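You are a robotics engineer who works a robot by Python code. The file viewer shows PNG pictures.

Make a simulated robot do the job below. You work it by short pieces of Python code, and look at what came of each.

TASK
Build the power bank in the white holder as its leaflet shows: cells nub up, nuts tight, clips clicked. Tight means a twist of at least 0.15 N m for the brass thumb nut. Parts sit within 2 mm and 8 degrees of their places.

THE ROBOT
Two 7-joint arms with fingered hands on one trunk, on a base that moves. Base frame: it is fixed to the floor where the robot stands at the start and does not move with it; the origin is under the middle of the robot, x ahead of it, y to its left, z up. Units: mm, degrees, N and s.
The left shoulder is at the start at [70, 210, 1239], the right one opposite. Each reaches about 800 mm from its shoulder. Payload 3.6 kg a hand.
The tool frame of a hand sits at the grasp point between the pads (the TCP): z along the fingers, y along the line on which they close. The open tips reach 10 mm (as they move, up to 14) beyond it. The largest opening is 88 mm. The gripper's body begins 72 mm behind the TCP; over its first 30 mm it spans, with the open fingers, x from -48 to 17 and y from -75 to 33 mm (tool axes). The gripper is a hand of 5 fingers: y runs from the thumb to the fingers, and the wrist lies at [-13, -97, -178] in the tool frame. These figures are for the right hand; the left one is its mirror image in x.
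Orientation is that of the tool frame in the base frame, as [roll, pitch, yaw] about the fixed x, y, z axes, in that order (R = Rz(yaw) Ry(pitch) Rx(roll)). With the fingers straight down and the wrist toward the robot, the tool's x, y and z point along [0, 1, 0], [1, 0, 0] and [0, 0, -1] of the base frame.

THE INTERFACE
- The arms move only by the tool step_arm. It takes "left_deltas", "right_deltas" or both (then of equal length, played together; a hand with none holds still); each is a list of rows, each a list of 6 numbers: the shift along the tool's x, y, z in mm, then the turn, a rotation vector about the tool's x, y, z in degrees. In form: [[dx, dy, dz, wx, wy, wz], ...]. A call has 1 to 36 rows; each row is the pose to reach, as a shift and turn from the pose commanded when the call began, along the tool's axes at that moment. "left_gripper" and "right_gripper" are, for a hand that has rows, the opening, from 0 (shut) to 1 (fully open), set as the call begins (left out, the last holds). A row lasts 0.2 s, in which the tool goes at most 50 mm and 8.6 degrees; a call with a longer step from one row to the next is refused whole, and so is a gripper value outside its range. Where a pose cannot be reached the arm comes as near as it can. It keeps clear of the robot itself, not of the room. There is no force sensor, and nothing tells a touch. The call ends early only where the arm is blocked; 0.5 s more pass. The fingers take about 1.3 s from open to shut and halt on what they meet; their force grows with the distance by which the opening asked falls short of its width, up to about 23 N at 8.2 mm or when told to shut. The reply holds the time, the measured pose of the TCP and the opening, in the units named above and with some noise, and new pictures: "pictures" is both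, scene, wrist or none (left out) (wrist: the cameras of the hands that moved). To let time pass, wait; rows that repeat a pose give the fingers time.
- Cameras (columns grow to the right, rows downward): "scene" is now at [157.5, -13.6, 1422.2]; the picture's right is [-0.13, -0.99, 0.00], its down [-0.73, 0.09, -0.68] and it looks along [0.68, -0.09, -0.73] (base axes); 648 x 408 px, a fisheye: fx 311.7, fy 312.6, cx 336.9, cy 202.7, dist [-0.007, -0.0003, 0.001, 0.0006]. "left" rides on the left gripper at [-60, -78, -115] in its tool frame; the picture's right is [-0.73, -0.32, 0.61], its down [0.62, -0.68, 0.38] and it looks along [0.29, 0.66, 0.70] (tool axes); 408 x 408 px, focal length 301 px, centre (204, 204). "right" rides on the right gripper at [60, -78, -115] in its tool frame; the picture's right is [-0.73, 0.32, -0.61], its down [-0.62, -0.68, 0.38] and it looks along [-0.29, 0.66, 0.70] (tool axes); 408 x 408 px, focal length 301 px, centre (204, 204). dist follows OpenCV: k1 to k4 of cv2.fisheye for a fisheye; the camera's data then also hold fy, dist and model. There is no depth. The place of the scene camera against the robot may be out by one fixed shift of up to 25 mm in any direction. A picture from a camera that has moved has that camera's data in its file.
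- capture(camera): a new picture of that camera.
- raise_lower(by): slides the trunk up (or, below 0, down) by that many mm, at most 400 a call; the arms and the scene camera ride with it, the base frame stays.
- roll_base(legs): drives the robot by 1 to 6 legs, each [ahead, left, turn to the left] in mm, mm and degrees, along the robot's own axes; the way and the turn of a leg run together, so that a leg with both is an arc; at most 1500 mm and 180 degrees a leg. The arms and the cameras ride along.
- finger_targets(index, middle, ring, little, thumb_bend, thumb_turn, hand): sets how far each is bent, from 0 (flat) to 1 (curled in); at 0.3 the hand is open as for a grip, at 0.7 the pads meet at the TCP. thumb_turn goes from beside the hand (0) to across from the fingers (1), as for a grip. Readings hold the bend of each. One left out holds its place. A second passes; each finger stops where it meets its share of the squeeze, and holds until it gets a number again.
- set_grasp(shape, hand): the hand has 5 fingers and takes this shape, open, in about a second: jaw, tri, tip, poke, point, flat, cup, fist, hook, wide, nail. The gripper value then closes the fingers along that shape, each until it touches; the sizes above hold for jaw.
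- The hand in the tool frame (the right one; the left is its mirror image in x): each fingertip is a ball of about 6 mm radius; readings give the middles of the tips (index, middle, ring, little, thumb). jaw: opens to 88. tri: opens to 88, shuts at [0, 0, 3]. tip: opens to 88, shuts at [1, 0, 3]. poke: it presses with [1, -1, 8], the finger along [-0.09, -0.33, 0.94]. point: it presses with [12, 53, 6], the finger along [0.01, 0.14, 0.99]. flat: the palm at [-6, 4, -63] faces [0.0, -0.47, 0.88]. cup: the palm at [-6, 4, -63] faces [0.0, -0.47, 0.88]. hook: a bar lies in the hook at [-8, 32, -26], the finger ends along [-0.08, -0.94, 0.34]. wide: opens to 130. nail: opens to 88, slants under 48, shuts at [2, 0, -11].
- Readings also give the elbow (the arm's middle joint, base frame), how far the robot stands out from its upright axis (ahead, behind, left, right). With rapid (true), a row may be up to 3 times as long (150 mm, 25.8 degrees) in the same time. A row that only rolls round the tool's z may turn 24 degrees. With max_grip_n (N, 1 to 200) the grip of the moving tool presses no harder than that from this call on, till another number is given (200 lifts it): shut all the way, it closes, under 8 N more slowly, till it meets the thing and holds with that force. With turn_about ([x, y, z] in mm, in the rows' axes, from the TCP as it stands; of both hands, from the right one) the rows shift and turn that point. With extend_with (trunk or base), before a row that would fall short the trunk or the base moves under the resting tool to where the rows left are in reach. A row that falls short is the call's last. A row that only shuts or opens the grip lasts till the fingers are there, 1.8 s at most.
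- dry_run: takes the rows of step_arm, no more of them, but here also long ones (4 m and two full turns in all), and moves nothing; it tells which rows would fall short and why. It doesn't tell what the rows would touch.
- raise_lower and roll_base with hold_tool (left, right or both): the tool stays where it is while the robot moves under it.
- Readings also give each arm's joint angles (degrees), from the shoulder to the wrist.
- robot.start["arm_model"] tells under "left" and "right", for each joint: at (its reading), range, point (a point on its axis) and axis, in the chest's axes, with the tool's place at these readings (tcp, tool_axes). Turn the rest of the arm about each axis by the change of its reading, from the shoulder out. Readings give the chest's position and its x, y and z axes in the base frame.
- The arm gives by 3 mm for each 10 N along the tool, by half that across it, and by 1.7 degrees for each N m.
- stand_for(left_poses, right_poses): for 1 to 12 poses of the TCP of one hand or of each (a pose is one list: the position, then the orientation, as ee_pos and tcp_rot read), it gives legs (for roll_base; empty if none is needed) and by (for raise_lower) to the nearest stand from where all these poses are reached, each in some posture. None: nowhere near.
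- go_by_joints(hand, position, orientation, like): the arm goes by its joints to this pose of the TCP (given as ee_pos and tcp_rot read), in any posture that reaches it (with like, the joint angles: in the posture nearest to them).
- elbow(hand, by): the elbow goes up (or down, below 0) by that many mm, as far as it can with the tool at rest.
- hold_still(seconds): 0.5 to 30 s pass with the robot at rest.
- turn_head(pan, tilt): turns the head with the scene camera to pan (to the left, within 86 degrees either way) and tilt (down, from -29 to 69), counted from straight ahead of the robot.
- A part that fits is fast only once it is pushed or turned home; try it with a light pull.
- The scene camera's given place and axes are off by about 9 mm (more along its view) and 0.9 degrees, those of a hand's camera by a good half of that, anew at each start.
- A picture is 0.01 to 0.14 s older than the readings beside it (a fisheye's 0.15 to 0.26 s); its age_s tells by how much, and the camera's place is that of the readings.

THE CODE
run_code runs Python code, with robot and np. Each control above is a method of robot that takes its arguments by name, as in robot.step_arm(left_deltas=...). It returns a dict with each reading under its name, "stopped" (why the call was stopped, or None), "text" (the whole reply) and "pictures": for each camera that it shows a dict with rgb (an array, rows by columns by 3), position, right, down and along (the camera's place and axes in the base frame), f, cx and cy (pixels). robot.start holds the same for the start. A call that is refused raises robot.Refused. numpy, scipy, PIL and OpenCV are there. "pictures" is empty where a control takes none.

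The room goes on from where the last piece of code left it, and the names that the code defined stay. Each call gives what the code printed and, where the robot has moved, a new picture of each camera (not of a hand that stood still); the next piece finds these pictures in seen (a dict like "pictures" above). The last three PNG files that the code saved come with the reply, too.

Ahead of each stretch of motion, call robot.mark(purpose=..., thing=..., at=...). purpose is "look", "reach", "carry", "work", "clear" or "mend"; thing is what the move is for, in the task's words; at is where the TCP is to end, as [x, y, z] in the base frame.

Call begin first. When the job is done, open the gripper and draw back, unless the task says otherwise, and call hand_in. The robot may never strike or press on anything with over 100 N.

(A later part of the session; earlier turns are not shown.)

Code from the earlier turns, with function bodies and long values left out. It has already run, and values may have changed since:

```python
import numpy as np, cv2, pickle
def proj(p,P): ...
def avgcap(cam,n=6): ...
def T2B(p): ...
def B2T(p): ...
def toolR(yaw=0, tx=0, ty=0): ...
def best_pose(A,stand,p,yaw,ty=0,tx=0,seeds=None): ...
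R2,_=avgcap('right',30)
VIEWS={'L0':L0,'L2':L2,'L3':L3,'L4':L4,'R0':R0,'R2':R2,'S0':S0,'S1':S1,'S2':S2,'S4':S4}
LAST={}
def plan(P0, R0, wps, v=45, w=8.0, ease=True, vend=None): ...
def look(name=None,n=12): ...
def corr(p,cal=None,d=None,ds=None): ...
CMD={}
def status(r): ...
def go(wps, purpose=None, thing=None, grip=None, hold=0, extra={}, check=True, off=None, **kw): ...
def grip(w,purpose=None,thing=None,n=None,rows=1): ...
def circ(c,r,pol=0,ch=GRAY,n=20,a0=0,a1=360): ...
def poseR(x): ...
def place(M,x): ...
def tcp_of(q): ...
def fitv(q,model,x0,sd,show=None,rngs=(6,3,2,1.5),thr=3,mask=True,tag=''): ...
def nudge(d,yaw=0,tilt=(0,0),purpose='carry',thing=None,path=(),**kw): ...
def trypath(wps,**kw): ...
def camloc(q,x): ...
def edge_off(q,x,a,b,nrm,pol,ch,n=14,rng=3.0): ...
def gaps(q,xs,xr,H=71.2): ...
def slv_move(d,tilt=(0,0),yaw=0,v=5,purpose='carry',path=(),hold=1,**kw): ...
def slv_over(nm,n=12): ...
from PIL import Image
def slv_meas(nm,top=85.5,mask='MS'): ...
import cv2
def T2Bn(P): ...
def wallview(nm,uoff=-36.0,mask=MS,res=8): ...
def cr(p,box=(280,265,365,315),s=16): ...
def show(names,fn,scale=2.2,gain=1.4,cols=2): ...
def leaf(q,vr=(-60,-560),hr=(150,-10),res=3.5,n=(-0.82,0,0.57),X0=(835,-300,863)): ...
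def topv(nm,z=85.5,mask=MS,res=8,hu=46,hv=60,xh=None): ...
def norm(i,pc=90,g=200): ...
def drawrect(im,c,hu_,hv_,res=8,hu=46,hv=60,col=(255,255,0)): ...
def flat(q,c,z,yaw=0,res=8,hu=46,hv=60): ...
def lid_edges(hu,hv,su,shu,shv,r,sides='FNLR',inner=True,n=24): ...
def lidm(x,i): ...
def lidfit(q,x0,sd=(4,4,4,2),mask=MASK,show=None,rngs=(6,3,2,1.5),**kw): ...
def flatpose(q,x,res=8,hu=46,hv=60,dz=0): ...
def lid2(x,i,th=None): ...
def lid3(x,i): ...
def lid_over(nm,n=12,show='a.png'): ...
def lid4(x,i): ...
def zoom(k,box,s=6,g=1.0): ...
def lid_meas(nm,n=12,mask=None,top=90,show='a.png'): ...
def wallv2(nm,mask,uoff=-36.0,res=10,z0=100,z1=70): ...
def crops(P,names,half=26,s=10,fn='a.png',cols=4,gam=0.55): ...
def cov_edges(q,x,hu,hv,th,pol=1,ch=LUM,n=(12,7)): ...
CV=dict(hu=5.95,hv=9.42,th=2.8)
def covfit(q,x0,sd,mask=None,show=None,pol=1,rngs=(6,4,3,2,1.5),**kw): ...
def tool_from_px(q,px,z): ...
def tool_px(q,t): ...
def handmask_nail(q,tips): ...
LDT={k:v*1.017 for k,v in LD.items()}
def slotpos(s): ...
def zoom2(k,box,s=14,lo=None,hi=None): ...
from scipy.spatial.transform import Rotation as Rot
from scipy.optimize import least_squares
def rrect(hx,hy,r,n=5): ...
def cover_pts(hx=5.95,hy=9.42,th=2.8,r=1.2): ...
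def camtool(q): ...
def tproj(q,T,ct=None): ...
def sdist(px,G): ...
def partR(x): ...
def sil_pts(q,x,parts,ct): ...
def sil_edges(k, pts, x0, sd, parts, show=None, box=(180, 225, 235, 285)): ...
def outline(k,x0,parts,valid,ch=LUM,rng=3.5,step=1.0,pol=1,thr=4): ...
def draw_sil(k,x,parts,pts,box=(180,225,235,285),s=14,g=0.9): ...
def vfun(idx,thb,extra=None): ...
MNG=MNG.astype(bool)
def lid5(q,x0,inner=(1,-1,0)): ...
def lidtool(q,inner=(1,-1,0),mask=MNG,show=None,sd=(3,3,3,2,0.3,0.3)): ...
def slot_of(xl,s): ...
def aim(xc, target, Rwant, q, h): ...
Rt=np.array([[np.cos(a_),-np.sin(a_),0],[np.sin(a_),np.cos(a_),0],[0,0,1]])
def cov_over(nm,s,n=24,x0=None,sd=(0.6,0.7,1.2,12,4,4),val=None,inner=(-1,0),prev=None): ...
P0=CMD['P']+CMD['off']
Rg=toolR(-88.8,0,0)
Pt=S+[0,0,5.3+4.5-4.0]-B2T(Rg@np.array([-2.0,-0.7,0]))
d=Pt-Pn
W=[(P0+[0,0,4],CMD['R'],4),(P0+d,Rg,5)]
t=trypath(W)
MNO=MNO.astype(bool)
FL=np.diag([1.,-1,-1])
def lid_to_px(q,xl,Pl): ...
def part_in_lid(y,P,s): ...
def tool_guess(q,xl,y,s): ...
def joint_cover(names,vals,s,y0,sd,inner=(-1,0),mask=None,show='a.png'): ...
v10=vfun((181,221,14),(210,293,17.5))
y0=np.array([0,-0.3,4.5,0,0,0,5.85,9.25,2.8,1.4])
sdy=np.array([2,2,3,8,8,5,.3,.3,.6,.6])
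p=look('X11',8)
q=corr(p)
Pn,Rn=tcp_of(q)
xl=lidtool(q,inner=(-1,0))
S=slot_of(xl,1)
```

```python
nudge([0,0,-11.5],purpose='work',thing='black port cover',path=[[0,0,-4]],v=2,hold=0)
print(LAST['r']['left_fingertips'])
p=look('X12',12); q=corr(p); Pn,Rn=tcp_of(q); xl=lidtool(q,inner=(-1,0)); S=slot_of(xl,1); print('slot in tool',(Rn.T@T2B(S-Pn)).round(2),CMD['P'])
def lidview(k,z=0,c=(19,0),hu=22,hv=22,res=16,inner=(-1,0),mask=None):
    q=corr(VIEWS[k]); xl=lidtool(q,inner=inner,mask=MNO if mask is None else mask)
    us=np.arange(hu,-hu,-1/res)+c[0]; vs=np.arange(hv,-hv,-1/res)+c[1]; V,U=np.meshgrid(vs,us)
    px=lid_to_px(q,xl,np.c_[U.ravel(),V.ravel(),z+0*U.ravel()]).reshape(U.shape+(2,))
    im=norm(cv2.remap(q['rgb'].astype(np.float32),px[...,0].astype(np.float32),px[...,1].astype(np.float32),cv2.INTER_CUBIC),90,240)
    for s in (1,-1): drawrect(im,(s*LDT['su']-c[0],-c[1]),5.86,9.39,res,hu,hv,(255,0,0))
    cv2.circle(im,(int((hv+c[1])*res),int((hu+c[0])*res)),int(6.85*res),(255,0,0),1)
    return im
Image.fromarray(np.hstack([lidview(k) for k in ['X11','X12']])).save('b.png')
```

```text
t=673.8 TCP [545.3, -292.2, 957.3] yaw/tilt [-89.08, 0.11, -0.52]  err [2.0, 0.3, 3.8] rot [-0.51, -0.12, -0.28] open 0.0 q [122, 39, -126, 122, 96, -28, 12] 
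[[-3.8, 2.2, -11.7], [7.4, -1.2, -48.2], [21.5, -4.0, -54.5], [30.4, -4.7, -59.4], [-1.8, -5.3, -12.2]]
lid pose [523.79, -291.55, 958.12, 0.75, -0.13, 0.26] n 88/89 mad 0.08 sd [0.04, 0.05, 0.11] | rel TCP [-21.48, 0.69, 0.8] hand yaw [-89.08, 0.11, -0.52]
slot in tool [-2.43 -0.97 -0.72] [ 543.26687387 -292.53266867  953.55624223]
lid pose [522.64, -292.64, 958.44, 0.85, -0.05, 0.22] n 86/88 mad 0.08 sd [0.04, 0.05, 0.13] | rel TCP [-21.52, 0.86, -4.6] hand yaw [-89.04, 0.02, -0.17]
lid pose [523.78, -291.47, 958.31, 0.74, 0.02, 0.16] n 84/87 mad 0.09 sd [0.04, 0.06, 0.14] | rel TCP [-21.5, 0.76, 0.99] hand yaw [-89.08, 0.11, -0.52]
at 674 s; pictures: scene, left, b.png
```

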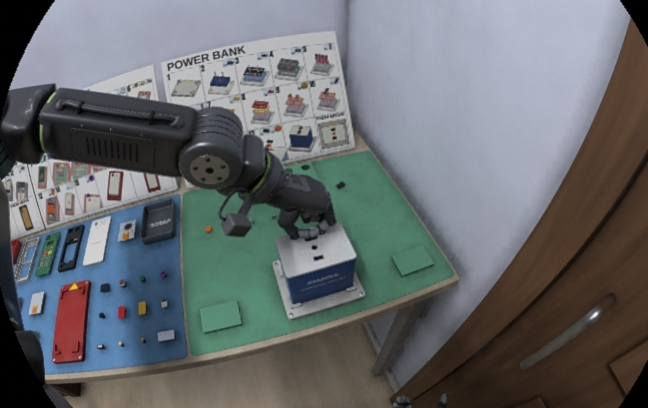

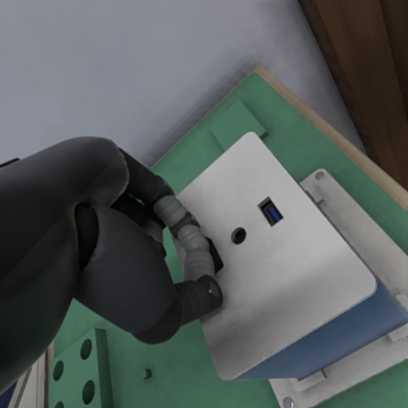

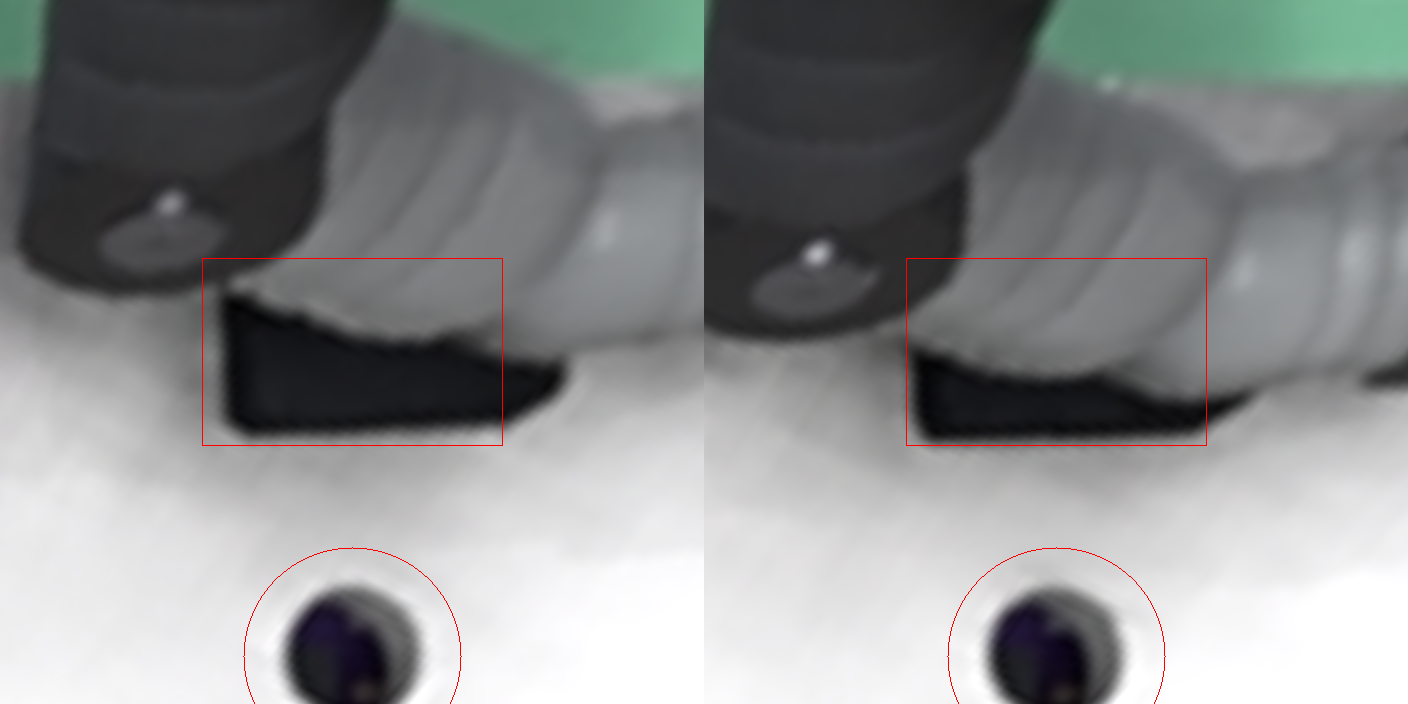

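```python
nudge([0,0,-4],purpose='work',thing='black port cover',v=2,hold=0)
print(LAST['r']['left_fingertips'])
p=look('X13',12); q=corr(p); Pn,Rn=tcp_of(q); xl=lidtool(q,inner=(-1,0)); S=slot_of(xl,1); print('slot in tool',(Rn.T@T2B(S-Pn)).round(2),CMD['P'])
Image.fromarray(np.hstack([lidview(k,hu=14,hv=16,res=20,c=(12,0)) for k in ['X11','X12','X13']])).save('b.png')
```

```text
t=674.6 TCP [544.9, -292.3, 956.6] yaw/tilt [-89.03, 0.15, -0.59]  err [1.6, 0.3, 7.0] rot [-0.59, -0.16, -0.23] open 0.0 q [120, 40, -123, 122, 95, -31, 12] 
[[-3.7, 1.6, -12.2], [7.4, -1.2, -48.2], [21.5, -4.0, -54.5], [30.4, -4.7, -59.4], [-1.6, -6.0, -12.7]]
lid pose [523.38, -291.32, 958.06, 0.84, 0.0, 0.27] n 88/89 mad 0.07 sd [0.04, 0.05, 0.11] | rel TCP [-21.53, 0.95, 1.5] hand yaw [-89.03, 0.15, -0.59]
slot in tool [-2.47 -1.25 -1.43] [ 543.26687387 -292.53266867  949.55624223]
lid pose [522.64, -292.64, 958.44, 0.85, -0.05, 0.22] n 86/88 mad 0.08 sd [0.04, 0.05, 0.13] | rel TCP [-21.52, 0.86, -4.6] hand yaw [-89.04, 0.02, -0.17]
lid pose [523.78, -291.47, 958.31, 0.74, 0.02, 0.16] n 84/87 mad 0.09 sd [0.04, 0.06, 0.14] | rel TCP [-21.5, 0.76, 0.99] hand yaw [-89.08, 0.11, -0.52]
lid pose [523.37, -291.26, 958.22, 0.85, 0.11, 0.19] n 85/87 mad 0.07 sd [0.04, 0.06, 0.14] | rel TCP [-21.54, 1.01, 1.66] hand yaw [-89.03, 0.15, -0.59]
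at 675 s; pictures: scene, b.png
```

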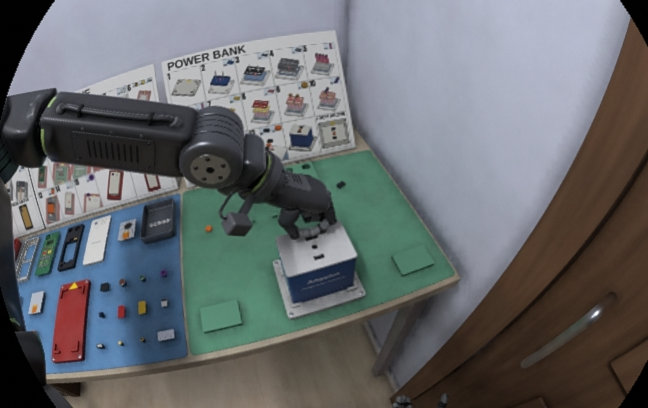

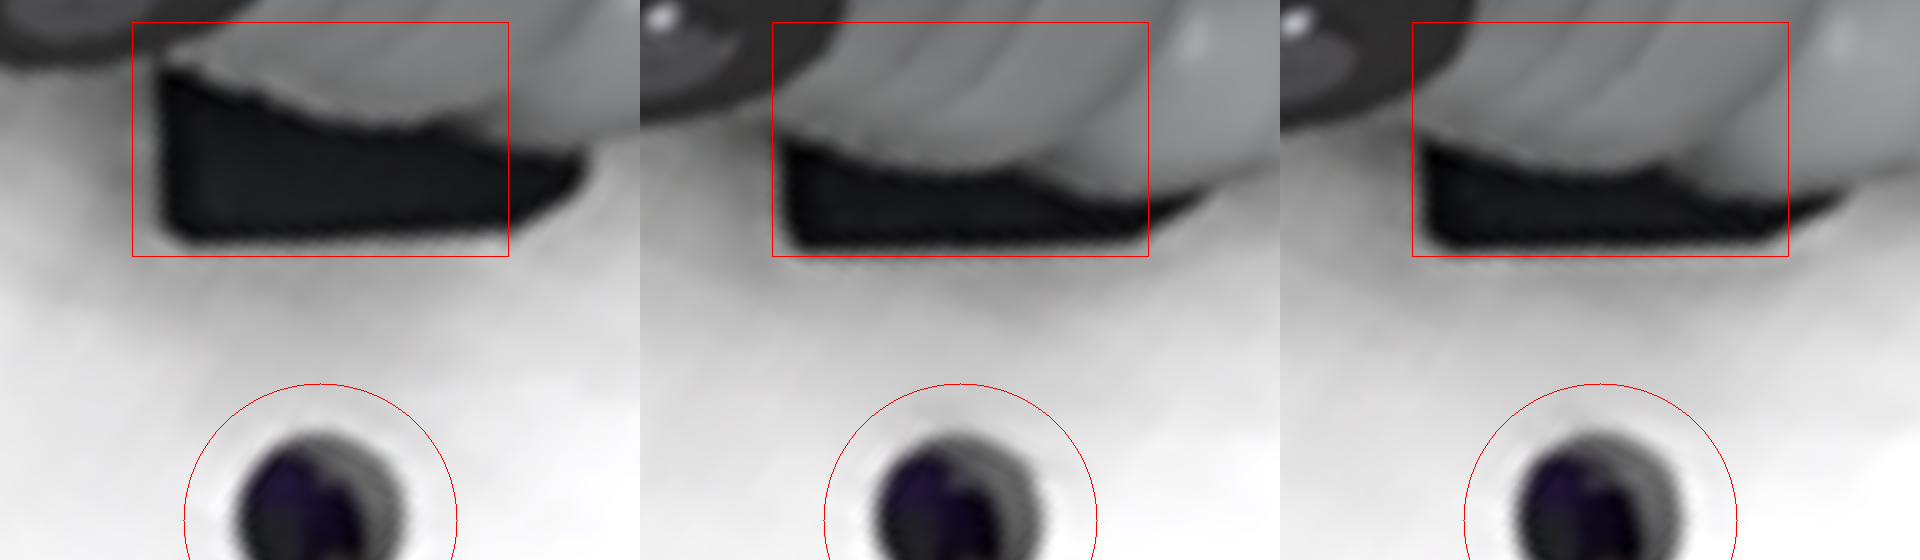

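```python
nudge([0,0,12.3],purpose='work',thing='black port cover',v=6.5,hold=0)
P0=CMD['P']+CMD['off']
go([(P0+[-0.2,0,0.3],CMD['R'],0.2),(P0+[-0.4,0,-4.7],CMD['R'],2.5)],'work','black port cover',grip=28,hold=0)
p=look('X14',20); q=corr(p); Pn,Rn=tcp_of(q); xl=lidtool(q,inner=(-1,0),mask=MNO); S=slot_of(xl,1); print('slot in tool',(Rn.T@T2B(S-Pn)).round(2),CMD['P'],LAST['r']['left_fingertips'])
CS=np.array([5.86,9.39,2.96,1.97])
y14,D=joint_cover(['X14'],[vfun((182,222,14),(209.5,291,17))],1,np.r_[0,-0.16,3.6,0,0,0,CS],np.array([0.1,0.1,3,3,3,3,.02,.02,.02,.02]))
```

```text
t=675.7 TCP [544.4, -292.3, 960.1] yaw/tilt [-89.02, 0.07, -0.23]  err [1.2, 0.3, -1.8] rot [-0.23, -0.08, -0.22] open 0.0 q [120, 41, -123, 122, 96, -32, 12] 
t=677.9 TCP [546.3, -292.7, 954.1] yaw/tilt [-89.08, 0.03, -0.16]  err [3.4, -0.1, -3.0] rot [-0.16, -0.04, -0.28] open 28.0 q [119, 41, -123, 122, 95, -31, 12] 
lid pose [524.69, -292.46, 957.64, 0.86, 0.06, 0.07] n 85/87 mad 0.08 sd [0.04, 0.06, 0.13] | rel TCP [-21.62, 0.2, 3.5] hand yaw [-89.08, 0.03, -0.16]
slot in tool [-2.57 -0.52 -3.47] [ 542.86687387 -292.53266867  957.15624223] [[-0.5, 19.8, -10.0], [7.0, -4.1, -39.0], [20.9, -5.9, -46.6], [30.3, -6.4, -52.1], [-0.3, -21.4, -10.4]]
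lid pose [524.69, -292.46, 957.64, 0.86, 0.06, 0.07] n 85/87 mad 0.08 sd [0.04, 0.06, 0.13] | rel TCP [-21.62, 0.2, 3.5] hand yaw [-89.08, 0.03, -0.16]
du dv ztop roll pitch yaw hx hy th r [0.16, -0.07, 3.45, -0.52, -0.38, 1.88, 5.86, 9.39, 2.96, 1.97] 
 sd [0.1, 0.13, 0.19, 0.73, 0.43, 0.31, 0.02, 0.02, 0.02, 0.02] rms 0.19 107
at 678 s; pictures: scene, left, a.png
```

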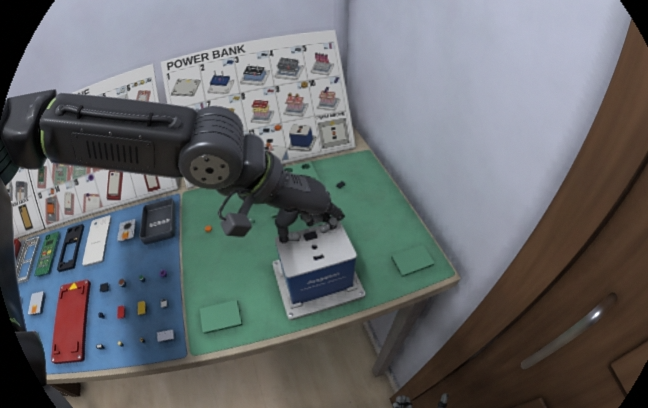

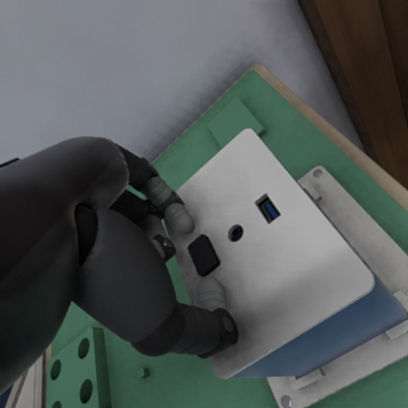

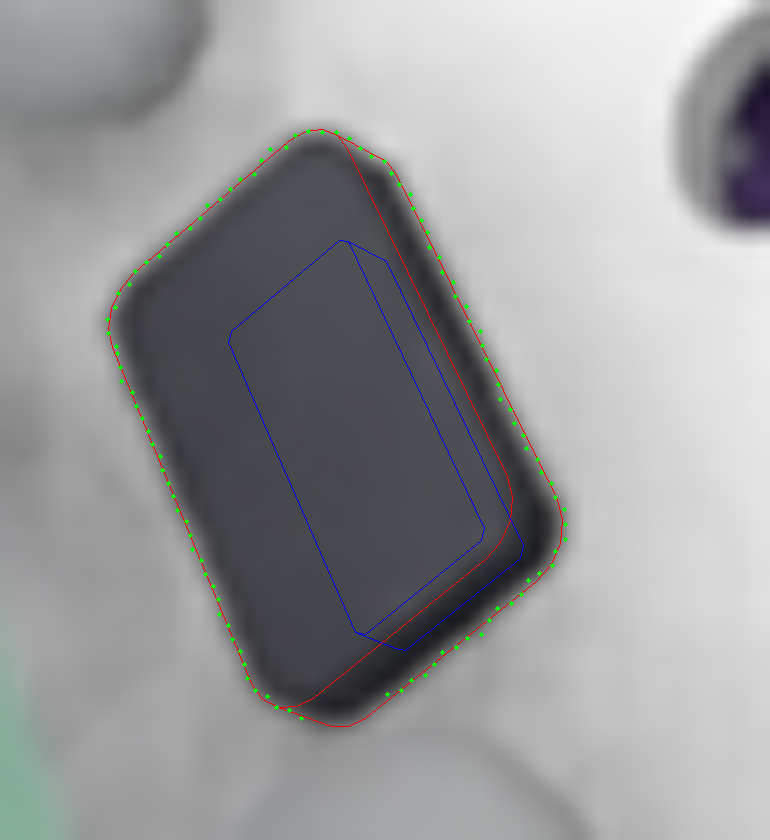

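```python
nudge([-0.6,0,0.3],purpose='work',thing='black port cover',v=0.4,hold=1,grip=0,extra={'max_grip_n':8})
def lidgive(nm,s,z0=960.34,n=8,inner=(-1,0),mask=MNG):
    p=look(nm,n); q=corr(p); Pn,Rn=tcp_of(q); xl=lidtool(q,inner=inner,mask=mask); S=slot_of(xl,s); t=Rn.T@T2B(S-Pn)
    print('seat in tool',t.round(2),'give %.2f'%(t[2]-(CMD['P'][2]-z0)),p['tips'][[0,4]].tolist(),p['open']); return t
lidgive('X15',1)
nudge([0,0,2.0],purpose='work',thing='black port cover',v=0.7,hold=0)
lidgive('X16',1)
Image.fromarray(np.hstack([lidview(k,hu=16,hv=16,res=20,c=(15,0)) for k in ['X14','X15','X16']])).save('b.png')
```

```text
t=679.8 TCP [544.8, -292.2, 956.6] yaw/tilt [-89.0, 0.06, -0.1]  err [2.5, 0.3, -0.9] rot [-0.1, -0.06, -0.2] open 14.0 q [120, 41, -123, 122, 95, -31, 12] 
lid pose [523.01, -291.64, 959.31, 0.84, 0.04, 0.09] n 86/89 mad 0.08 sd [0.04, 0.05, 0.11] | rel TCP [-21.74, 0.58, 2.71] hand yaw [-89.0, 0.06, -0.1]
seat in tool [-2.69 -0.9  -2.68] give 0.20 [[-3.2, 12.1, -9.9], [-2.1, -15.5, -11.9]] 14.0
t=680.7 TCP [544.6, -292.4, 956.7] yaw/tilt [-88.98, 0.04, -0.1]  err [2.3, 0.2, -2.8] rot [-0.1, -0.04, -0.18] open 13.6 q [120, 41, -123, 122, 95, -31, 12] 
lid pose [522.96, -291.77, 959.05, 0.84, -0.05, 0.11] n 86/89 mad 0.08 sd [0.04, 0.05, 0.12] | rel TCP [-21.64, 0.58, 2.37] hand yaw [-88.98, 0.04, -0.1]
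seat in tool [-2.58 -0.9  -2.34] give -1.45 [[-3.2, 12.1, -9.9], [-2.1, -15.5, -11.9]] 13.6
lid pose [524.69, -292.46, 957.64, 0.86, 0.06, 0.07] n 85/87 mad 0.08 sd [0.04, 0.06, 0.13] | rel TCP [-21.62, 0.2, 3.5] hand yaw [-89.08, 0.03, -0.16]
lid pose [523.01, -291.63, 959.33, 0.84, 0.06, 0.09] n 83/86 mad 0.07 sd [0.04, 0.06, 0.14] | rel TCP [-21.74, 0.59, 2.73] hand yaw [-89.0, 0.06, -0.1]
lid pose [522.94, -291.7, 959.22, 0.85, 0.09, 0.05] n 84/86 mad 0.07 sd [0.04, 0.06, 0.14] | rel TCP [-21.66, 0.65, 2.54] hand yaw [-88.98, 0.04, -0.1]
at 681 s; pictures: scene, left, b.png
```

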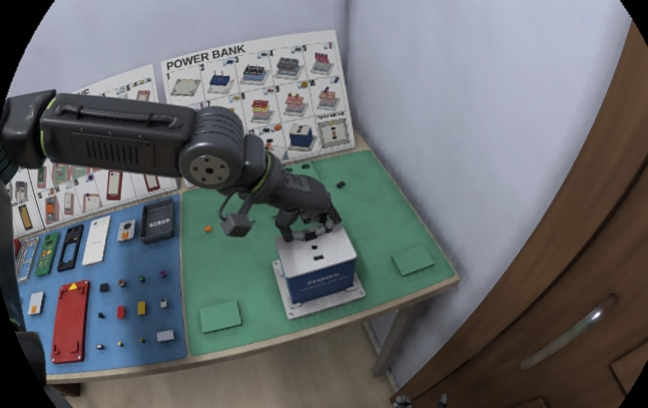

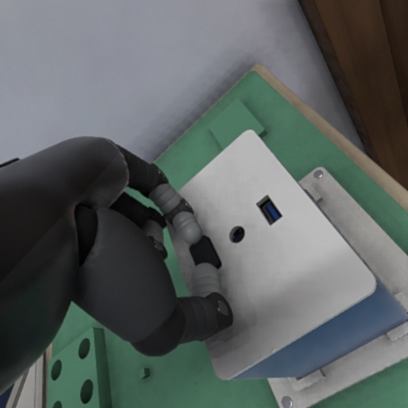

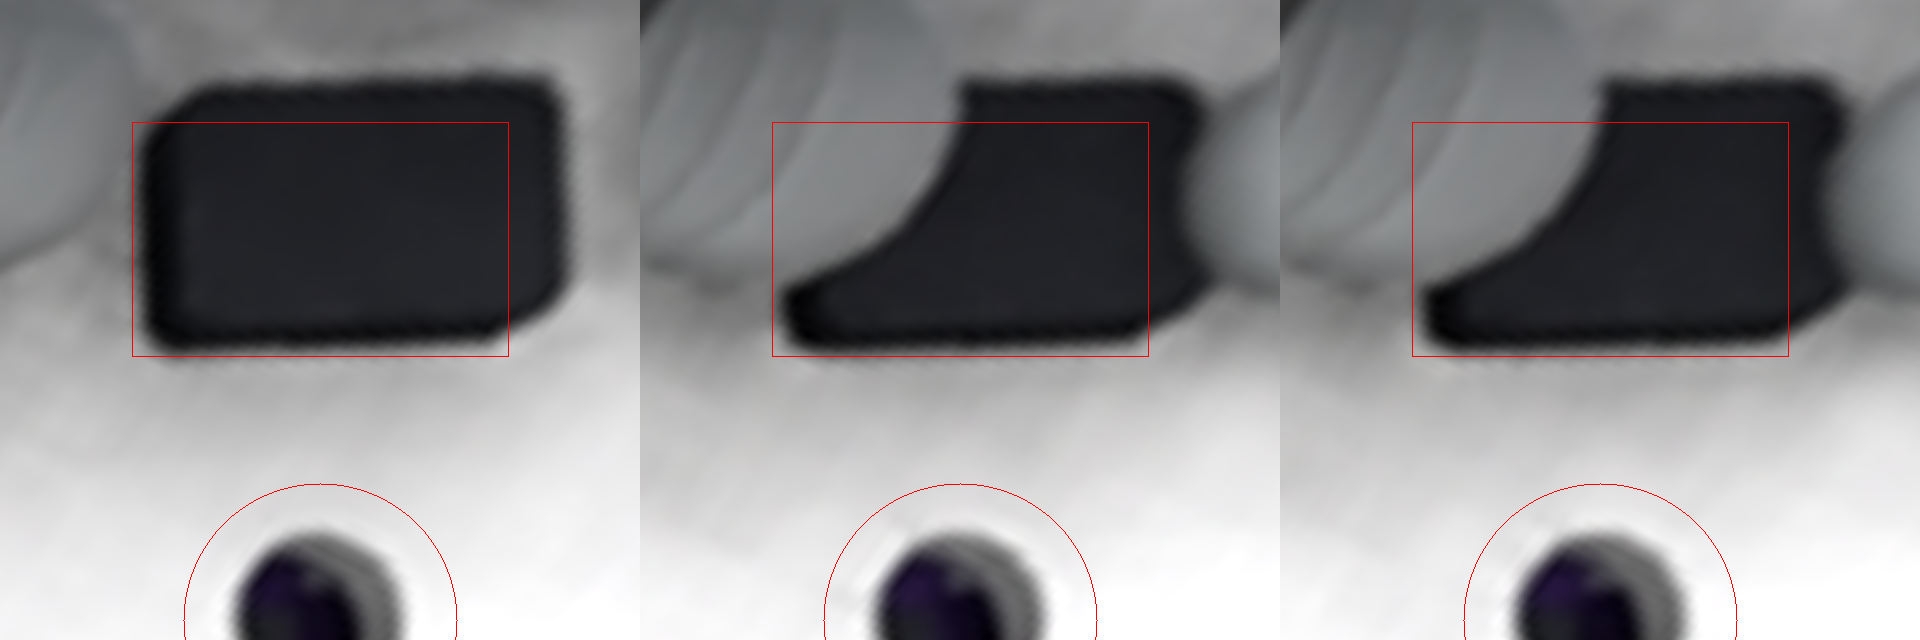

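```python
import inspect
print(CMD)
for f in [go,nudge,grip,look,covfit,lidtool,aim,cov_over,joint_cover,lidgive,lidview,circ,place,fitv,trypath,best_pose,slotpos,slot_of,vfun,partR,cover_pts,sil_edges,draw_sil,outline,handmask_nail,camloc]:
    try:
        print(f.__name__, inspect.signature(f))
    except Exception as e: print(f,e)
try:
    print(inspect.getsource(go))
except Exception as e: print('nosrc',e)
status(LAST['r'])
```

```text
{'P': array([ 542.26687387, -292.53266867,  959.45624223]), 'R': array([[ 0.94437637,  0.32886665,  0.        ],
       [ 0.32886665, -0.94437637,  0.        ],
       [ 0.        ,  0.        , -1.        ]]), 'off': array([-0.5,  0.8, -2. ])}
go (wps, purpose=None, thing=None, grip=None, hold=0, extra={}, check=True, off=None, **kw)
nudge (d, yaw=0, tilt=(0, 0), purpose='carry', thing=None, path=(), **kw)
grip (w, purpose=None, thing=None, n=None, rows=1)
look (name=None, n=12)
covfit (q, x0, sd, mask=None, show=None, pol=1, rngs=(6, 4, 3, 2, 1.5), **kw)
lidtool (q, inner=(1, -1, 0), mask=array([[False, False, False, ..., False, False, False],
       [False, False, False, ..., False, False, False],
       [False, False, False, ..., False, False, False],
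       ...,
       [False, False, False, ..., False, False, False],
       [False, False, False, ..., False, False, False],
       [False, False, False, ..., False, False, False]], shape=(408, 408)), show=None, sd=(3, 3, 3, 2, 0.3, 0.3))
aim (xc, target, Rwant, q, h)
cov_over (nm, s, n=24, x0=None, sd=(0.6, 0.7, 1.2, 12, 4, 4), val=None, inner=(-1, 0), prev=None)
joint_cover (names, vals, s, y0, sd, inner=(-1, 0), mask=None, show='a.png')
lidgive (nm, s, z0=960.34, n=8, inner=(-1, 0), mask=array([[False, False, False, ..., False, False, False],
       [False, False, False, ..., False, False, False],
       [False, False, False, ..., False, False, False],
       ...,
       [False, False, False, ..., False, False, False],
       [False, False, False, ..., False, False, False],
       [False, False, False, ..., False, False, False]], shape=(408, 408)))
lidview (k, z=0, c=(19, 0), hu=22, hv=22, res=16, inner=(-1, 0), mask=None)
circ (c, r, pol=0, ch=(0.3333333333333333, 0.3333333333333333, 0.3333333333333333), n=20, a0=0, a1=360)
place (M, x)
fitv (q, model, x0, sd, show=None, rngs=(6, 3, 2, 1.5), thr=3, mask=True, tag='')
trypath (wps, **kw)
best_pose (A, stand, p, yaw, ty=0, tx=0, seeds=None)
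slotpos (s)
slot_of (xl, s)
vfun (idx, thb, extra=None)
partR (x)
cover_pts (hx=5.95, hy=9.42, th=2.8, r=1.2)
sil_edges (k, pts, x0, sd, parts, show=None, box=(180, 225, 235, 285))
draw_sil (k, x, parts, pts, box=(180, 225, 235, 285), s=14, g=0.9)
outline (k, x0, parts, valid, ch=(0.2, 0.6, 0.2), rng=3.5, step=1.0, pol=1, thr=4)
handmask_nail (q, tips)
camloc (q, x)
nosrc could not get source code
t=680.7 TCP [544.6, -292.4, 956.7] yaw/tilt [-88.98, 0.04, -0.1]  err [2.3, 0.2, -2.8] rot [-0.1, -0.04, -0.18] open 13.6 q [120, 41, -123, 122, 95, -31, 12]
at 681 s; pictures: none, as the robot has not moved
```

```python
import dis,io
def brief(f):
    out=[]
    for i in dis.get_instructions(f):
        if i.opname in('RESUME','PUSH_NULL','PRECALL','CACHE','NOP','POP_TOP','COPY_FREE_VARS','MAKE_CELL'): continue
        a=i.argrepr
        if i.opname.startswith('LOAD_CONST') and 'code object' in a: a='<code>'
        if i.opname.startswith('STORE'): out.append('->'+a+';')
        elif i.opname.startswith('LOAD'): out.append(a.replace('NULL + ','').replace(' + NULL','').replace('NULL|self + ','.'))
        elif i.opname.startswith('CALL'): out.append('call%s'%i.arg)
        elif i.opname=='BINARY_OP': out.append(a)
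        else: out.append(i.opname.lower()[:12]+(':'+a if a else ''))
    print('##',f.__name__,' '.join(out))
for f in [go,nudge,grip,trypath,aim,cov_over,covfit,lidgive]: brief(f)
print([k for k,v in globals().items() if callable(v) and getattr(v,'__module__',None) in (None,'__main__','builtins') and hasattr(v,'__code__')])
```

```text
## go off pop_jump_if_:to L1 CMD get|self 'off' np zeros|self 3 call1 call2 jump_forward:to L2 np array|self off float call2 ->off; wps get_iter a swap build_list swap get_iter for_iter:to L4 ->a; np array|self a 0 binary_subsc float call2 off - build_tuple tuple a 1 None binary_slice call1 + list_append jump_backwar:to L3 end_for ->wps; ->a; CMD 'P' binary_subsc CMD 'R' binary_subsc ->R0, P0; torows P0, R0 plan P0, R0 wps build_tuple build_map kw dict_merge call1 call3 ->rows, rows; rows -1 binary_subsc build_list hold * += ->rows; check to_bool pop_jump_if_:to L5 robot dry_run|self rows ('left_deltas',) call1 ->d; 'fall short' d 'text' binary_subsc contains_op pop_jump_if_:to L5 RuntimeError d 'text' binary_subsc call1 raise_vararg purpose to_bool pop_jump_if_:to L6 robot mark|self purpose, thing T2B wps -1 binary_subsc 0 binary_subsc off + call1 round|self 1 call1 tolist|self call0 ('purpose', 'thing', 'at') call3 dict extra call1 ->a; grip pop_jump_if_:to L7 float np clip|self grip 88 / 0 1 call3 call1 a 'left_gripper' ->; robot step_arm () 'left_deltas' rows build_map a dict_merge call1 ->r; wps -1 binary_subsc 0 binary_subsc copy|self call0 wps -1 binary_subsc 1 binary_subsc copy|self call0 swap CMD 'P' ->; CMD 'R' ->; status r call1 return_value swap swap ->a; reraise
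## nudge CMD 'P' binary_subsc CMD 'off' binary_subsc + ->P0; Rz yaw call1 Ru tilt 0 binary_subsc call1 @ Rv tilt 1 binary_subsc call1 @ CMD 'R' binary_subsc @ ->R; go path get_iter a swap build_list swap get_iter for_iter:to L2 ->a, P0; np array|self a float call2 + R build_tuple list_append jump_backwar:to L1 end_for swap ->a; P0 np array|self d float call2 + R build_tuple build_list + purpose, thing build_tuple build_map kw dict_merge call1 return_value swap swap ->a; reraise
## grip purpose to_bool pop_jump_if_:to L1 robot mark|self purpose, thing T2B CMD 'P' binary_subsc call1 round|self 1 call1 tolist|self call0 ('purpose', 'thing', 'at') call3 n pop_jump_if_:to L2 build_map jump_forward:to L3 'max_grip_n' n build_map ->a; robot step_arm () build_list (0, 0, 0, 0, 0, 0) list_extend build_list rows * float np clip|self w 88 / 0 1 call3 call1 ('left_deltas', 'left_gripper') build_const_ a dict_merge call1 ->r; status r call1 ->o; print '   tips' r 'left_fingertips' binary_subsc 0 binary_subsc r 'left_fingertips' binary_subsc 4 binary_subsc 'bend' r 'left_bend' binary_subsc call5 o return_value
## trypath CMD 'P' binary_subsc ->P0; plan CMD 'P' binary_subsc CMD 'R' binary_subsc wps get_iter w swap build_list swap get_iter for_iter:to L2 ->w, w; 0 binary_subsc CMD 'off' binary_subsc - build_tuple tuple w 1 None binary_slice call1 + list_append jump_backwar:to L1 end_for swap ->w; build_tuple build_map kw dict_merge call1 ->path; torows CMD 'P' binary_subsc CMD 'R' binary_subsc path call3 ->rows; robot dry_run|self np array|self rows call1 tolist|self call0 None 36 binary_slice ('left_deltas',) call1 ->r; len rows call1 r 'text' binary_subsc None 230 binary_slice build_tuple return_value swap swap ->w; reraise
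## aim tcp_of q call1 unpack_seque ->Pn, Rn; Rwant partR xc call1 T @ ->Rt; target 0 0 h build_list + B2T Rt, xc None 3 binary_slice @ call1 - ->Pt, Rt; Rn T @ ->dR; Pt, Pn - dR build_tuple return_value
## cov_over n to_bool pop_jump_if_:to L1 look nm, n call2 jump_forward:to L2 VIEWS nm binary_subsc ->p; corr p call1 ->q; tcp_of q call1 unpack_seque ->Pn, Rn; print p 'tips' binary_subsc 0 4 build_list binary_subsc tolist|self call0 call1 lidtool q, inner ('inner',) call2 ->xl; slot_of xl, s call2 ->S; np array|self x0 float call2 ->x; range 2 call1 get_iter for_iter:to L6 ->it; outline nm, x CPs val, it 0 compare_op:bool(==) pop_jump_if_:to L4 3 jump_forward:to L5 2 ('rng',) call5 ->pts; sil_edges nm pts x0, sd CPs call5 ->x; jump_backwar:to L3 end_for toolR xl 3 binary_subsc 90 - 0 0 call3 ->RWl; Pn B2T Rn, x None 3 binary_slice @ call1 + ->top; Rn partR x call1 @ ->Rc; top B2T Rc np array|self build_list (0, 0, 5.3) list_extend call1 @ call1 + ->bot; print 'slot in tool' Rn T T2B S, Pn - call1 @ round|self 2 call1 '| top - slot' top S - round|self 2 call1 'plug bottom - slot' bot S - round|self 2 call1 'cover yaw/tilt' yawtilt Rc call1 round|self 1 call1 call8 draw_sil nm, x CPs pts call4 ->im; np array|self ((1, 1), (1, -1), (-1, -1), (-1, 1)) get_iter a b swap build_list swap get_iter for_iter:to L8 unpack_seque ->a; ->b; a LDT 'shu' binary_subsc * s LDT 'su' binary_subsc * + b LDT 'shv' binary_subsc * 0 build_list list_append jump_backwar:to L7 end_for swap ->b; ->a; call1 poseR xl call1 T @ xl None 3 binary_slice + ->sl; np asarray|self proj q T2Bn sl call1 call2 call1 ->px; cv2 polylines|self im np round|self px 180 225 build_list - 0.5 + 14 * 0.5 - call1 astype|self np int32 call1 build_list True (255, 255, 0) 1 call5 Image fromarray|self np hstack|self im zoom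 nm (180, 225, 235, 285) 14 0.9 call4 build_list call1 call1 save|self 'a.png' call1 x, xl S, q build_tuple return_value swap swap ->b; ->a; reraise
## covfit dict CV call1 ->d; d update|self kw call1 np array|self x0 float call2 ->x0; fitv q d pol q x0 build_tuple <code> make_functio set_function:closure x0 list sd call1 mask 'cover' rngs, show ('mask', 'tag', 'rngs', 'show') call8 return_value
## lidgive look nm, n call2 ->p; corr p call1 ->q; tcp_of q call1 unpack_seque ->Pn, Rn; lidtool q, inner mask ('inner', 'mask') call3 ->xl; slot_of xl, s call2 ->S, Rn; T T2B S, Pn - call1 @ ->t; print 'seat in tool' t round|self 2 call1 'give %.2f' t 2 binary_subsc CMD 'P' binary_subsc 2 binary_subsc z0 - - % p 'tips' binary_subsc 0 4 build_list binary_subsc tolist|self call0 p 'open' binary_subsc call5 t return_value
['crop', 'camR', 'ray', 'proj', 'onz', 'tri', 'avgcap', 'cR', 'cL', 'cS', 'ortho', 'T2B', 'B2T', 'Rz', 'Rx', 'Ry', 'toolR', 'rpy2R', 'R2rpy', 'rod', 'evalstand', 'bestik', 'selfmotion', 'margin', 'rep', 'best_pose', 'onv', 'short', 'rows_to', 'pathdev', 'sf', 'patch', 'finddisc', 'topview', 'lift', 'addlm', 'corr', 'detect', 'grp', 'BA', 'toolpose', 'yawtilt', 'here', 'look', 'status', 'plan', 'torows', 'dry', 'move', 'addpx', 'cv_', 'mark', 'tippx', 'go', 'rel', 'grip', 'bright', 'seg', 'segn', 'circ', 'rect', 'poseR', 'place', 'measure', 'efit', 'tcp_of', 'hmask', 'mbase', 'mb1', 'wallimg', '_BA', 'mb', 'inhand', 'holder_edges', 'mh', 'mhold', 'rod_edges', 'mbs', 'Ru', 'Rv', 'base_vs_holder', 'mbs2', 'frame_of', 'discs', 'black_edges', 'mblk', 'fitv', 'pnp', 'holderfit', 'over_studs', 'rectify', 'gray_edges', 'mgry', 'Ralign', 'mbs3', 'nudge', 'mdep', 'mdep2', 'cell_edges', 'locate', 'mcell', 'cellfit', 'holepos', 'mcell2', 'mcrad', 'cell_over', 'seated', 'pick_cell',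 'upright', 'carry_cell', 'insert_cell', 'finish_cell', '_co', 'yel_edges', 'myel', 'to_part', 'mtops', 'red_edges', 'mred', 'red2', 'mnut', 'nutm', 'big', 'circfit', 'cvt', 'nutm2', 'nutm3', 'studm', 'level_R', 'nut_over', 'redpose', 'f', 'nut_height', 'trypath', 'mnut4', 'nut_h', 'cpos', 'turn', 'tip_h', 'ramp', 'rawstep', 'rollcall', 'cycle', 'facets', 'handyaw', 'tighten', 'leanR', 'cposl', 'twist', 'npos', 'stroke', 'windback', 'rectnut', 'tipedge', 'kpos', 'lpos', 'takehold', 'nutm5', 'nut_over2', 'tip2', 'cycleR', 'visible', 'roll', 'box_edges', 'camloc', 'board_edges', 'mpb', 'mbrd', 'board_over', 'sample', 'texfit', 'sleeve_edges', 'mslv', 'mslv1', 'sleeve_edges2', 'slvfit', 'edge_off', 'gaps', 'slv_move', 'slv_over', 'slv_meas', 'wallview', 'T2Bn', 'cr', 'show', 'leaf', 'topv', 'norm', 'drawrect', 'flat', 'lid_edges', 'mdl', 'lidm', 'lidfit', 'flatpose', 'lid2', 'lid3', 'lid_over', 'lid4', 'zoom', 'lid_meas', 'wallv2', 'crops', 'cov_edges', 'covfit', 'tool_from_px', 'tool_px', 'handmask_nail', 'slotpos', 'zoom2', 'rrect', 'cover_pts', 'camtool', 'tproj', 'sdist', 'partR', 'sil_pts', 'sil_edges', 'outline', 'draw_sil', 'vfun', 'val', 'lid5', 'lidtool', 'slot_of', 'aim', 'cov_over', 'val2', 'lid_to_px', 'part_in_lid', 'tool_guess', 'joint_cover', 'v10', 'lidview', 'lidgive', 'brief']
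at 681 s; pictures: none, as the robot has not moved
```

```python
brief(status); brief(look); brief(fitv); brief(cov_edges); brief(handmask_nail); brief(lidtool); brief(lid5); brief(vfun); brief(joint_cover); brief(plan)
print(CV, CS, LDT)
s=avgcap('scene',6)
im=s['rgb'] if isinstance(s,dict) else s
Image.fromarray(np.clip(im,0,255).astype(np.uint8)).resize((1296,816),Image.BICUBIC).save('a.png')
P0=CMD['P']+CMD['off']
R2=toolR(-62.4,0,0)
print(trypath([(P0+[0,0,16],CMD['R']),(np.array([700,-392,960.]),R2),(np.array([727,-405.8,885.]),R2)]))
print([k for k in VIEWS][-30:])
```

```text
o 'sd' binary_subsc None 3 binary_slice tolist|self call0 '| rel TCP' x None 3 binary_slice Pn - round|self 2 call1 tolist|self call0 'hand yaw' yawtilt Rn call1 round|self 2 call1 tolist|self call0 call10 x return_value
## cov_edges box_edges (0, 0) hu, hv 0 pol, ch n 1.8 camloc q, x None 4 binary_slice call2 th call10 return_value
## handmask_nail np zeros|self (408, 408) np uint8 call2 ->m; tcp_of q call1 unpack_seque ->Pn, Rn; tips 0 binary_subsc np array|self tips 0 binary_subsc call1 build_list (-2, 14, -10) list_extend + 6.6 build_tuple tips 4 binary_subsc np array|self tips 4 binary_subsc call1 build_list (0, 19, -10) list_extend np array|self build_list (1, -1, 1) list_extend call1 * + 7.2 build_tuple build_tuple get_iter for_iter:to L4 unpack_seque ->t, j; ->r; np linspace|self 0 1 8 call3 get_iter for_iter:to L3 ->a; np array|self t call1 1 a - * np array|self j call1 a * + ->c; tool_px q, c call2 ->px; np dot|self T2B Pn call1 Rn, c @ + q 'position' binary_subsc - q 'along' binary_subsc call2 ->dist; cv2 circle|self m int round px 0 binary_subsc call1 call1 int round px 1 binary_subsc call1 call1 build_tuple int round r, a 1.5 * + q 'f' binary_subsc * dist / call1 call1 1 + 1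 -1 call5 jump_backwar:to L2 end_for jump_backwar:to L1 end_for cv2 fillPoly|self m np array|self build_list ((0, 160), (95, 132), (130, 140), (160, 165), (172, 195), (158, 215), (178, 245), (172, 262), (182, 300), (225, 305), (243, 330), (235, 352), (150, 360), (75, 305), (0, 395)) list_extend np int32 call2 build_list 1 call3 m astype|self bool call1 return_value
## lidtool tcp_of q call1 unpack_seque ->Pn, Rn; np r_ LC 1.0 0 0 build_tuple binary_subsc ->x0; lid5 q, x0 inner call3 ->M; fitv q M build_tuple <code> make_functio set_function:closure x0 list sd call1 mask 'lid' (8, 4, 2, 1.5) show ('mask', 'tag', 'rngs', 'show') call8 ->x; x return_value
## lid5 LDT 'hu' binary_subsc LDT 'hv' binary_subsc ->hv, hu; camloc q, x0 None 4 binary_slice call2 ->c; build_list ->o; o append|self rect hu, hv 0 5 -1 (1, 0, 0) 'FR' 24 call8 call1 o append|self rect hu, hv c 1 binary_subsc hv compare_op:bool(>) pop_jump_if_:to L1 -2.8 jump_forward:to L2 0 5 -1 (1, 0, 0) 'L' 24 call8 call1 o append|self rect hu, hv c 0 binary_subsc hu unary_negati compare_op:bool(<) pop_jump_if_:to L3 -2.8 jump_forward:to L4 0 5 -1 (1, -1, 0) 'N' 24 call8 call1 inner get_iter for_iter:to L8 ->s; o append|self s to_bool pop_jump_if_:to L6 box_edges s LDT 'su' binary_subsc * 0 build_tuple LDT 'shu' binary_subsc LDT 'shv' binary_subsc 0 1 WH (6, 3) 1.3 call8 jump_forward:to L7 circ (0, 0, 0) LDT 'r' binary_subsc 1 WH 14 call5 call1 jump_backwar:to L5 end_for np vstack|self o call1 return_value
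## vfun extra idx thb build_tuple <code> make_functio set_function:closure ->v; v return_value
## joint_cover build_list ->D; np array|self y0 float call2 ->y; names get_iter for_iter:to L4 ->k; corr VIEWS k binary_subsc call1 ->q; D append|self q lidtool q, inner mask pop_jump_if_:to L2 MNO jump_forward:to L3 mask ('inner', 'mask') call3 None build_list call1 jump_backwar:to L1 end_for range 2 call1 get_iter for_iter:to L10 ->it; zip D names, vals call3 get_iter for_iter:to L9 unpack_seque ->dd, k; ->v; outline k tool_guess dd 0 binary_subsc dd 1 binary_subsc y s call4 cover_pts y 6 binary_subsc y 7 binary_subsc y 8 binary_subsc y 9 binary_subsc call4 v, it 0 compare_op:bool(==) pop_jump_if_:to L7 3.5 jump_forward:to L8 2 ('rng',) call5 dd 2 ->; jump_backwar:to L6 end_for D s sd y0 build_tuple <code> make_functio set_function:closure ->f; least_squares f, y 'soft_l1' sd ('loss', 'x_scale') call4 ->so, so; x ->y; jump_backwar:to L5 end_for np linalg inv|self so jac T so jac @ call1 ->cov; sum <code> make_functio D get_iter call0 call1 ->n; print 'du dv ztop roll pitch yaw hx hy th r' y round|self 2 call1 tolist|self call0 '\n sd' np sqrt|self np diag|self cov call1 call1 round|self 2 call1 tolist|self call0 'rms %.2f' np sqrt|self np mean|self so fun None n binary_slice 2 ** call1 call1 0.25 * % n call6 show to_bool pop_jump_if_:to L13 Image fromarray|self np hstack|self zip names D call2 get_iter k q xl pts swap build_list swap get_iter for_iter:to L12 unpack_seque ->k; unpack_seque ->q; ->xl; ->pts; draw_sil k tool_guess q xl y s call4 cover_pts y 6 10 binary_slice call0 pts call4 list_append jump_backwar:to L11 end_for swap ->pts; ->xl; ->q; ->k; call1 call1 save|self show call1 y D build_tuple return_value swap swap ->pts; ->xl; ->q; ->k; reraise
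## plan np array|self P0 build_list wps get_iter a swap build_list swap get_iter for_iter:to L2 ->a; np array|self a 0 binary_subsc float call2 list_append jump_backwar:to L1 end_for swap ->a; + call1 ->Ps; np zeros|self 3 call1 build_list ->rv, R0; build_list wps get_iter a swap build_list swap get_iter for_iter:to L4 ->a, a; 1 binary_subsc list_append jump_backwar:to L3 end_for swap ->a; + ->Rs; Rs 1 None binary_slice get_iter for_iter:to L7 ->Ra; Rot from_matrix|self Ra, R0 T @ call1 as_rotvec|self True ('degrees',) call1 ->x; np linalg norm|self x call1 ->n; n 1e-06 compare_op:bool(>) pop_jump_if_:to L6 x, n 360 - * n / ->alt; np linalg norm|self alt, rv -1 binary_subsc - call1 np linalg norm|self x, rv -1 binary_subsc - call1 compare_op:bool(<) pop_jump_if_:to L6 alt ->x; rv append|self x call1 jump_backwar:to L5 end_for np array|self rv call1 ->rv, wps; get_iter a swap build_list swap get_iter for_iter:to L11 ->a; len a call1 2 compare_op:bool(>) pop_jump_if_:to L9 a 2 binary_subsc jump_forward:to L10 v list_append jump_backwar:to L8 end_for ->vs; ->a; np maximum|self np maximum|self np linalg norm|self np diff|self Ps 0 ('axis',) call2 1 ('axis',) call2 np array|self vs call1 / np linalg norm|self np diff|self rv 0 ('axis',) call2 1 ('axis',) call2 w / call2 0.001 call2 ->seg; np r_ 0 np cumsum|self seg call1 build_tuple binary_subsc ->t; np c_ Ps, rv build_tuple binary_subsc ->Y; len t call1 2 compare_op:bool(>) pop_jump_if_:to L12 PchipInterpolator t Y call2 jump_forward:to L13 Y t build_tuple <code> make_functio set_function:closure ->f; np linspace|self 0 t -1 binary_subsc 400 call3 ->tt; f tt call1 ->yy; np array|self vs call1 np clip|self np searchsorted|self t tt 1 None binary_slice call2 1 - 0 len vs call1 1 - call3 binary_subsc ->vloc; np maximum|self np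 linalg norm|self np diff|self yy None None build_slice None 3 build_slice build_tuple binary_subsc 0 ('axis',) call2 1 ('axis',) call2 vloc / np linalg norm|self np diff|self yy None None build_slice 3 None build_slice build_tuple binary_subsc 0 ('axis',) call2 1 ('axis',) call2 w / call2 1e-09 + ->ds; np r_ 0 np cumsum|self ds call1 build_tuple binary_subsc ->s; s -1 binary_subsc ->L; max 1 int np ceil|self L ease to_bool pop_jump_if_:to L14 L 1.5 compare_op:bool(>) pop_jump_if_:to L14 1.0 jump_forward:to L15 0 + 1e-06 - call1 call1 call2 ->n; np ones|self n call1 ->st; ease to_bool pop_jump_if_:to L16 n 3 compare_op:bool(>=) pop_jump_if_:to L16 0.5 st 0 ->; 0.5 st -1 ->; np cumsum|self st call1 st sum|self call0 / L * ->ss; f np interp|self ss s tt call3 call1 ->Z; Y -1 binary_subsc Z -1 ->; Z get_iter z swap build_list swap get_iter for_iter:to L18 ->z; z None 3 binary_slice Rot from_rotvec|self z 3 None binary_slice True ('degrees',) call2 as_matrix|self call0 R0 @ build_tuple list_append jump_backwar:to L17 end_for swap ->z; return_value swap swap ->a; reraise swap swap ->a; reraise swap swap ->a; reraise swap swap ->z; reraise
{'hu': 5.95, 'hv': 9.42, 'th': 2.8} [5.86 9.39 2.96 1.97] {'hu': 36.256049999999995, 'hv': 51.15509999999999, 'su': 19.03824, 'shu': 3.2544, 'shv': 7.220699999999999, 'r': 4.118849999999999}
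Traceback (most recent call last):
  File "code302", line 5, in <module>
    Image.fromarray(np.clip(im,0,255).astype(np.uint8)).resize((1296,816),Image.BICUBIC).save('a.png')
                    ~~~~~~~^^^^^^^^^^
ValueError: setting an array element with a sequence. The requested array has an inhomogeneous shape after 1 dimensions. The detected shape was (2,) + inhomogeneous part.
at 681 s; pictures: none, as the robot has not moved
```

```python
im=[a for a in s if isinstance(a,np.ndarray)][0]
Image.fromarray(np.clip(im,0,255).astype(np.uint8)).resize((1296,816),Image.BICUBIC).save('a.png')
P0=CMD['P']+CMD['off']
R2=toolR(-62.4,0,0)
print(trypath([(P0+[0,0,16],CMD['R']),(np.array([700,-392,960.]),R2),(np.array([727,-405.8,885.]),R2)]))
print([k for k in VIEWS][-30:])
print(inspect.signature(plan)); brief(look)
```

```text
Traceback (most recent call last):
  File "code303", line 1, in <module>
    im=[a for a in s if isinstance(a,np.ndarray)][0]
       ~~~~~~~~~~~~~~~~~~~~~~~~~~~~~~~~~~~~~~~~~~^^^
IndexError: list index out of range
at 681 s; pictures: none, as the robot has not moved
```

```python
print([type(a) for a in s])
im=s[0]['rgb'] if isinstance(s[0],dict) and 'rgb' in s[0] else s[1]['pictures']['scene']['rgb']
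Image.fromarray(np.clip(im,0,255).astype(np.uint8)).resize((1296,816),Image.BICUBIC).save('a.png')
P0=CMD['P']+CMD['off']
R2=toolR(-62.4,0,0)
print(trypath([(P0+[0,0,16],CMD['R']),(np.array([700,-392,960.]),R2),(np.array([727,-405.8,885.]),R2)]))
print([k for k in VIEWS][-30:])
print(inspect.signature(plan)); brief(look)
```

```text
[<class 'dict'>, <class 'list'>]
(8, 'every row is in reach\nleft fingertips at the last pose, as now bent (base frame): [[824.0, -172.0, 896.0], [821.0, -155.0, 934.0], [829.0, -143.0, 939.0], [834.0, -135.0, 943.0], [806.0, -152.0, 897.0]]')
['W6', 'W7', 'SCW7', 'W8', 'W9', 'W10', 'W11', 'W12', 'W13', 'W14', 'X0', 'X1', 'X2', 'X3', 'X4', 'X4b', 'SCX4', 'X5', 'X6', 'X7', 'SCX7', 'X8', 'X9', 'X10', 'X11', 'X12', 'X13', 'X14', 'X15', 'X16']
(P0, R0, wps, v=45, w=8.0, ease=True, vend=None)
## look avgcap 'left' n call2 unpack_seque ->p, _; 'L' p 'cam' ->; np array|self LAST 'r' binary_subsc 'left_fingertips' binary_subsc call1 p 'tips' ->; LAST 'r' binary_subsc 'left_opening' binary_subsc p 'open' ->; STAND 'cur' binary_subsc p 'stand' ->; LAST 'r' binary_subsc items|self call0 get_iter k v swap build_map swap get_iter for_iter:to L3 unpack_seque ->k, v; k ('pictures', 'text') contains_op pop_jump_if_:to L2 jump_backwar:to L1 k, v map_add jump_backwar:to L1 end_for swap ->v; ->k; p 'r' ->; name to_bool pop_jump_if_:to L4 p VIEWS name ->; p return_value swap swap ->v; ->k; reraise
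at 681 s; pictures: scene, a.png
```

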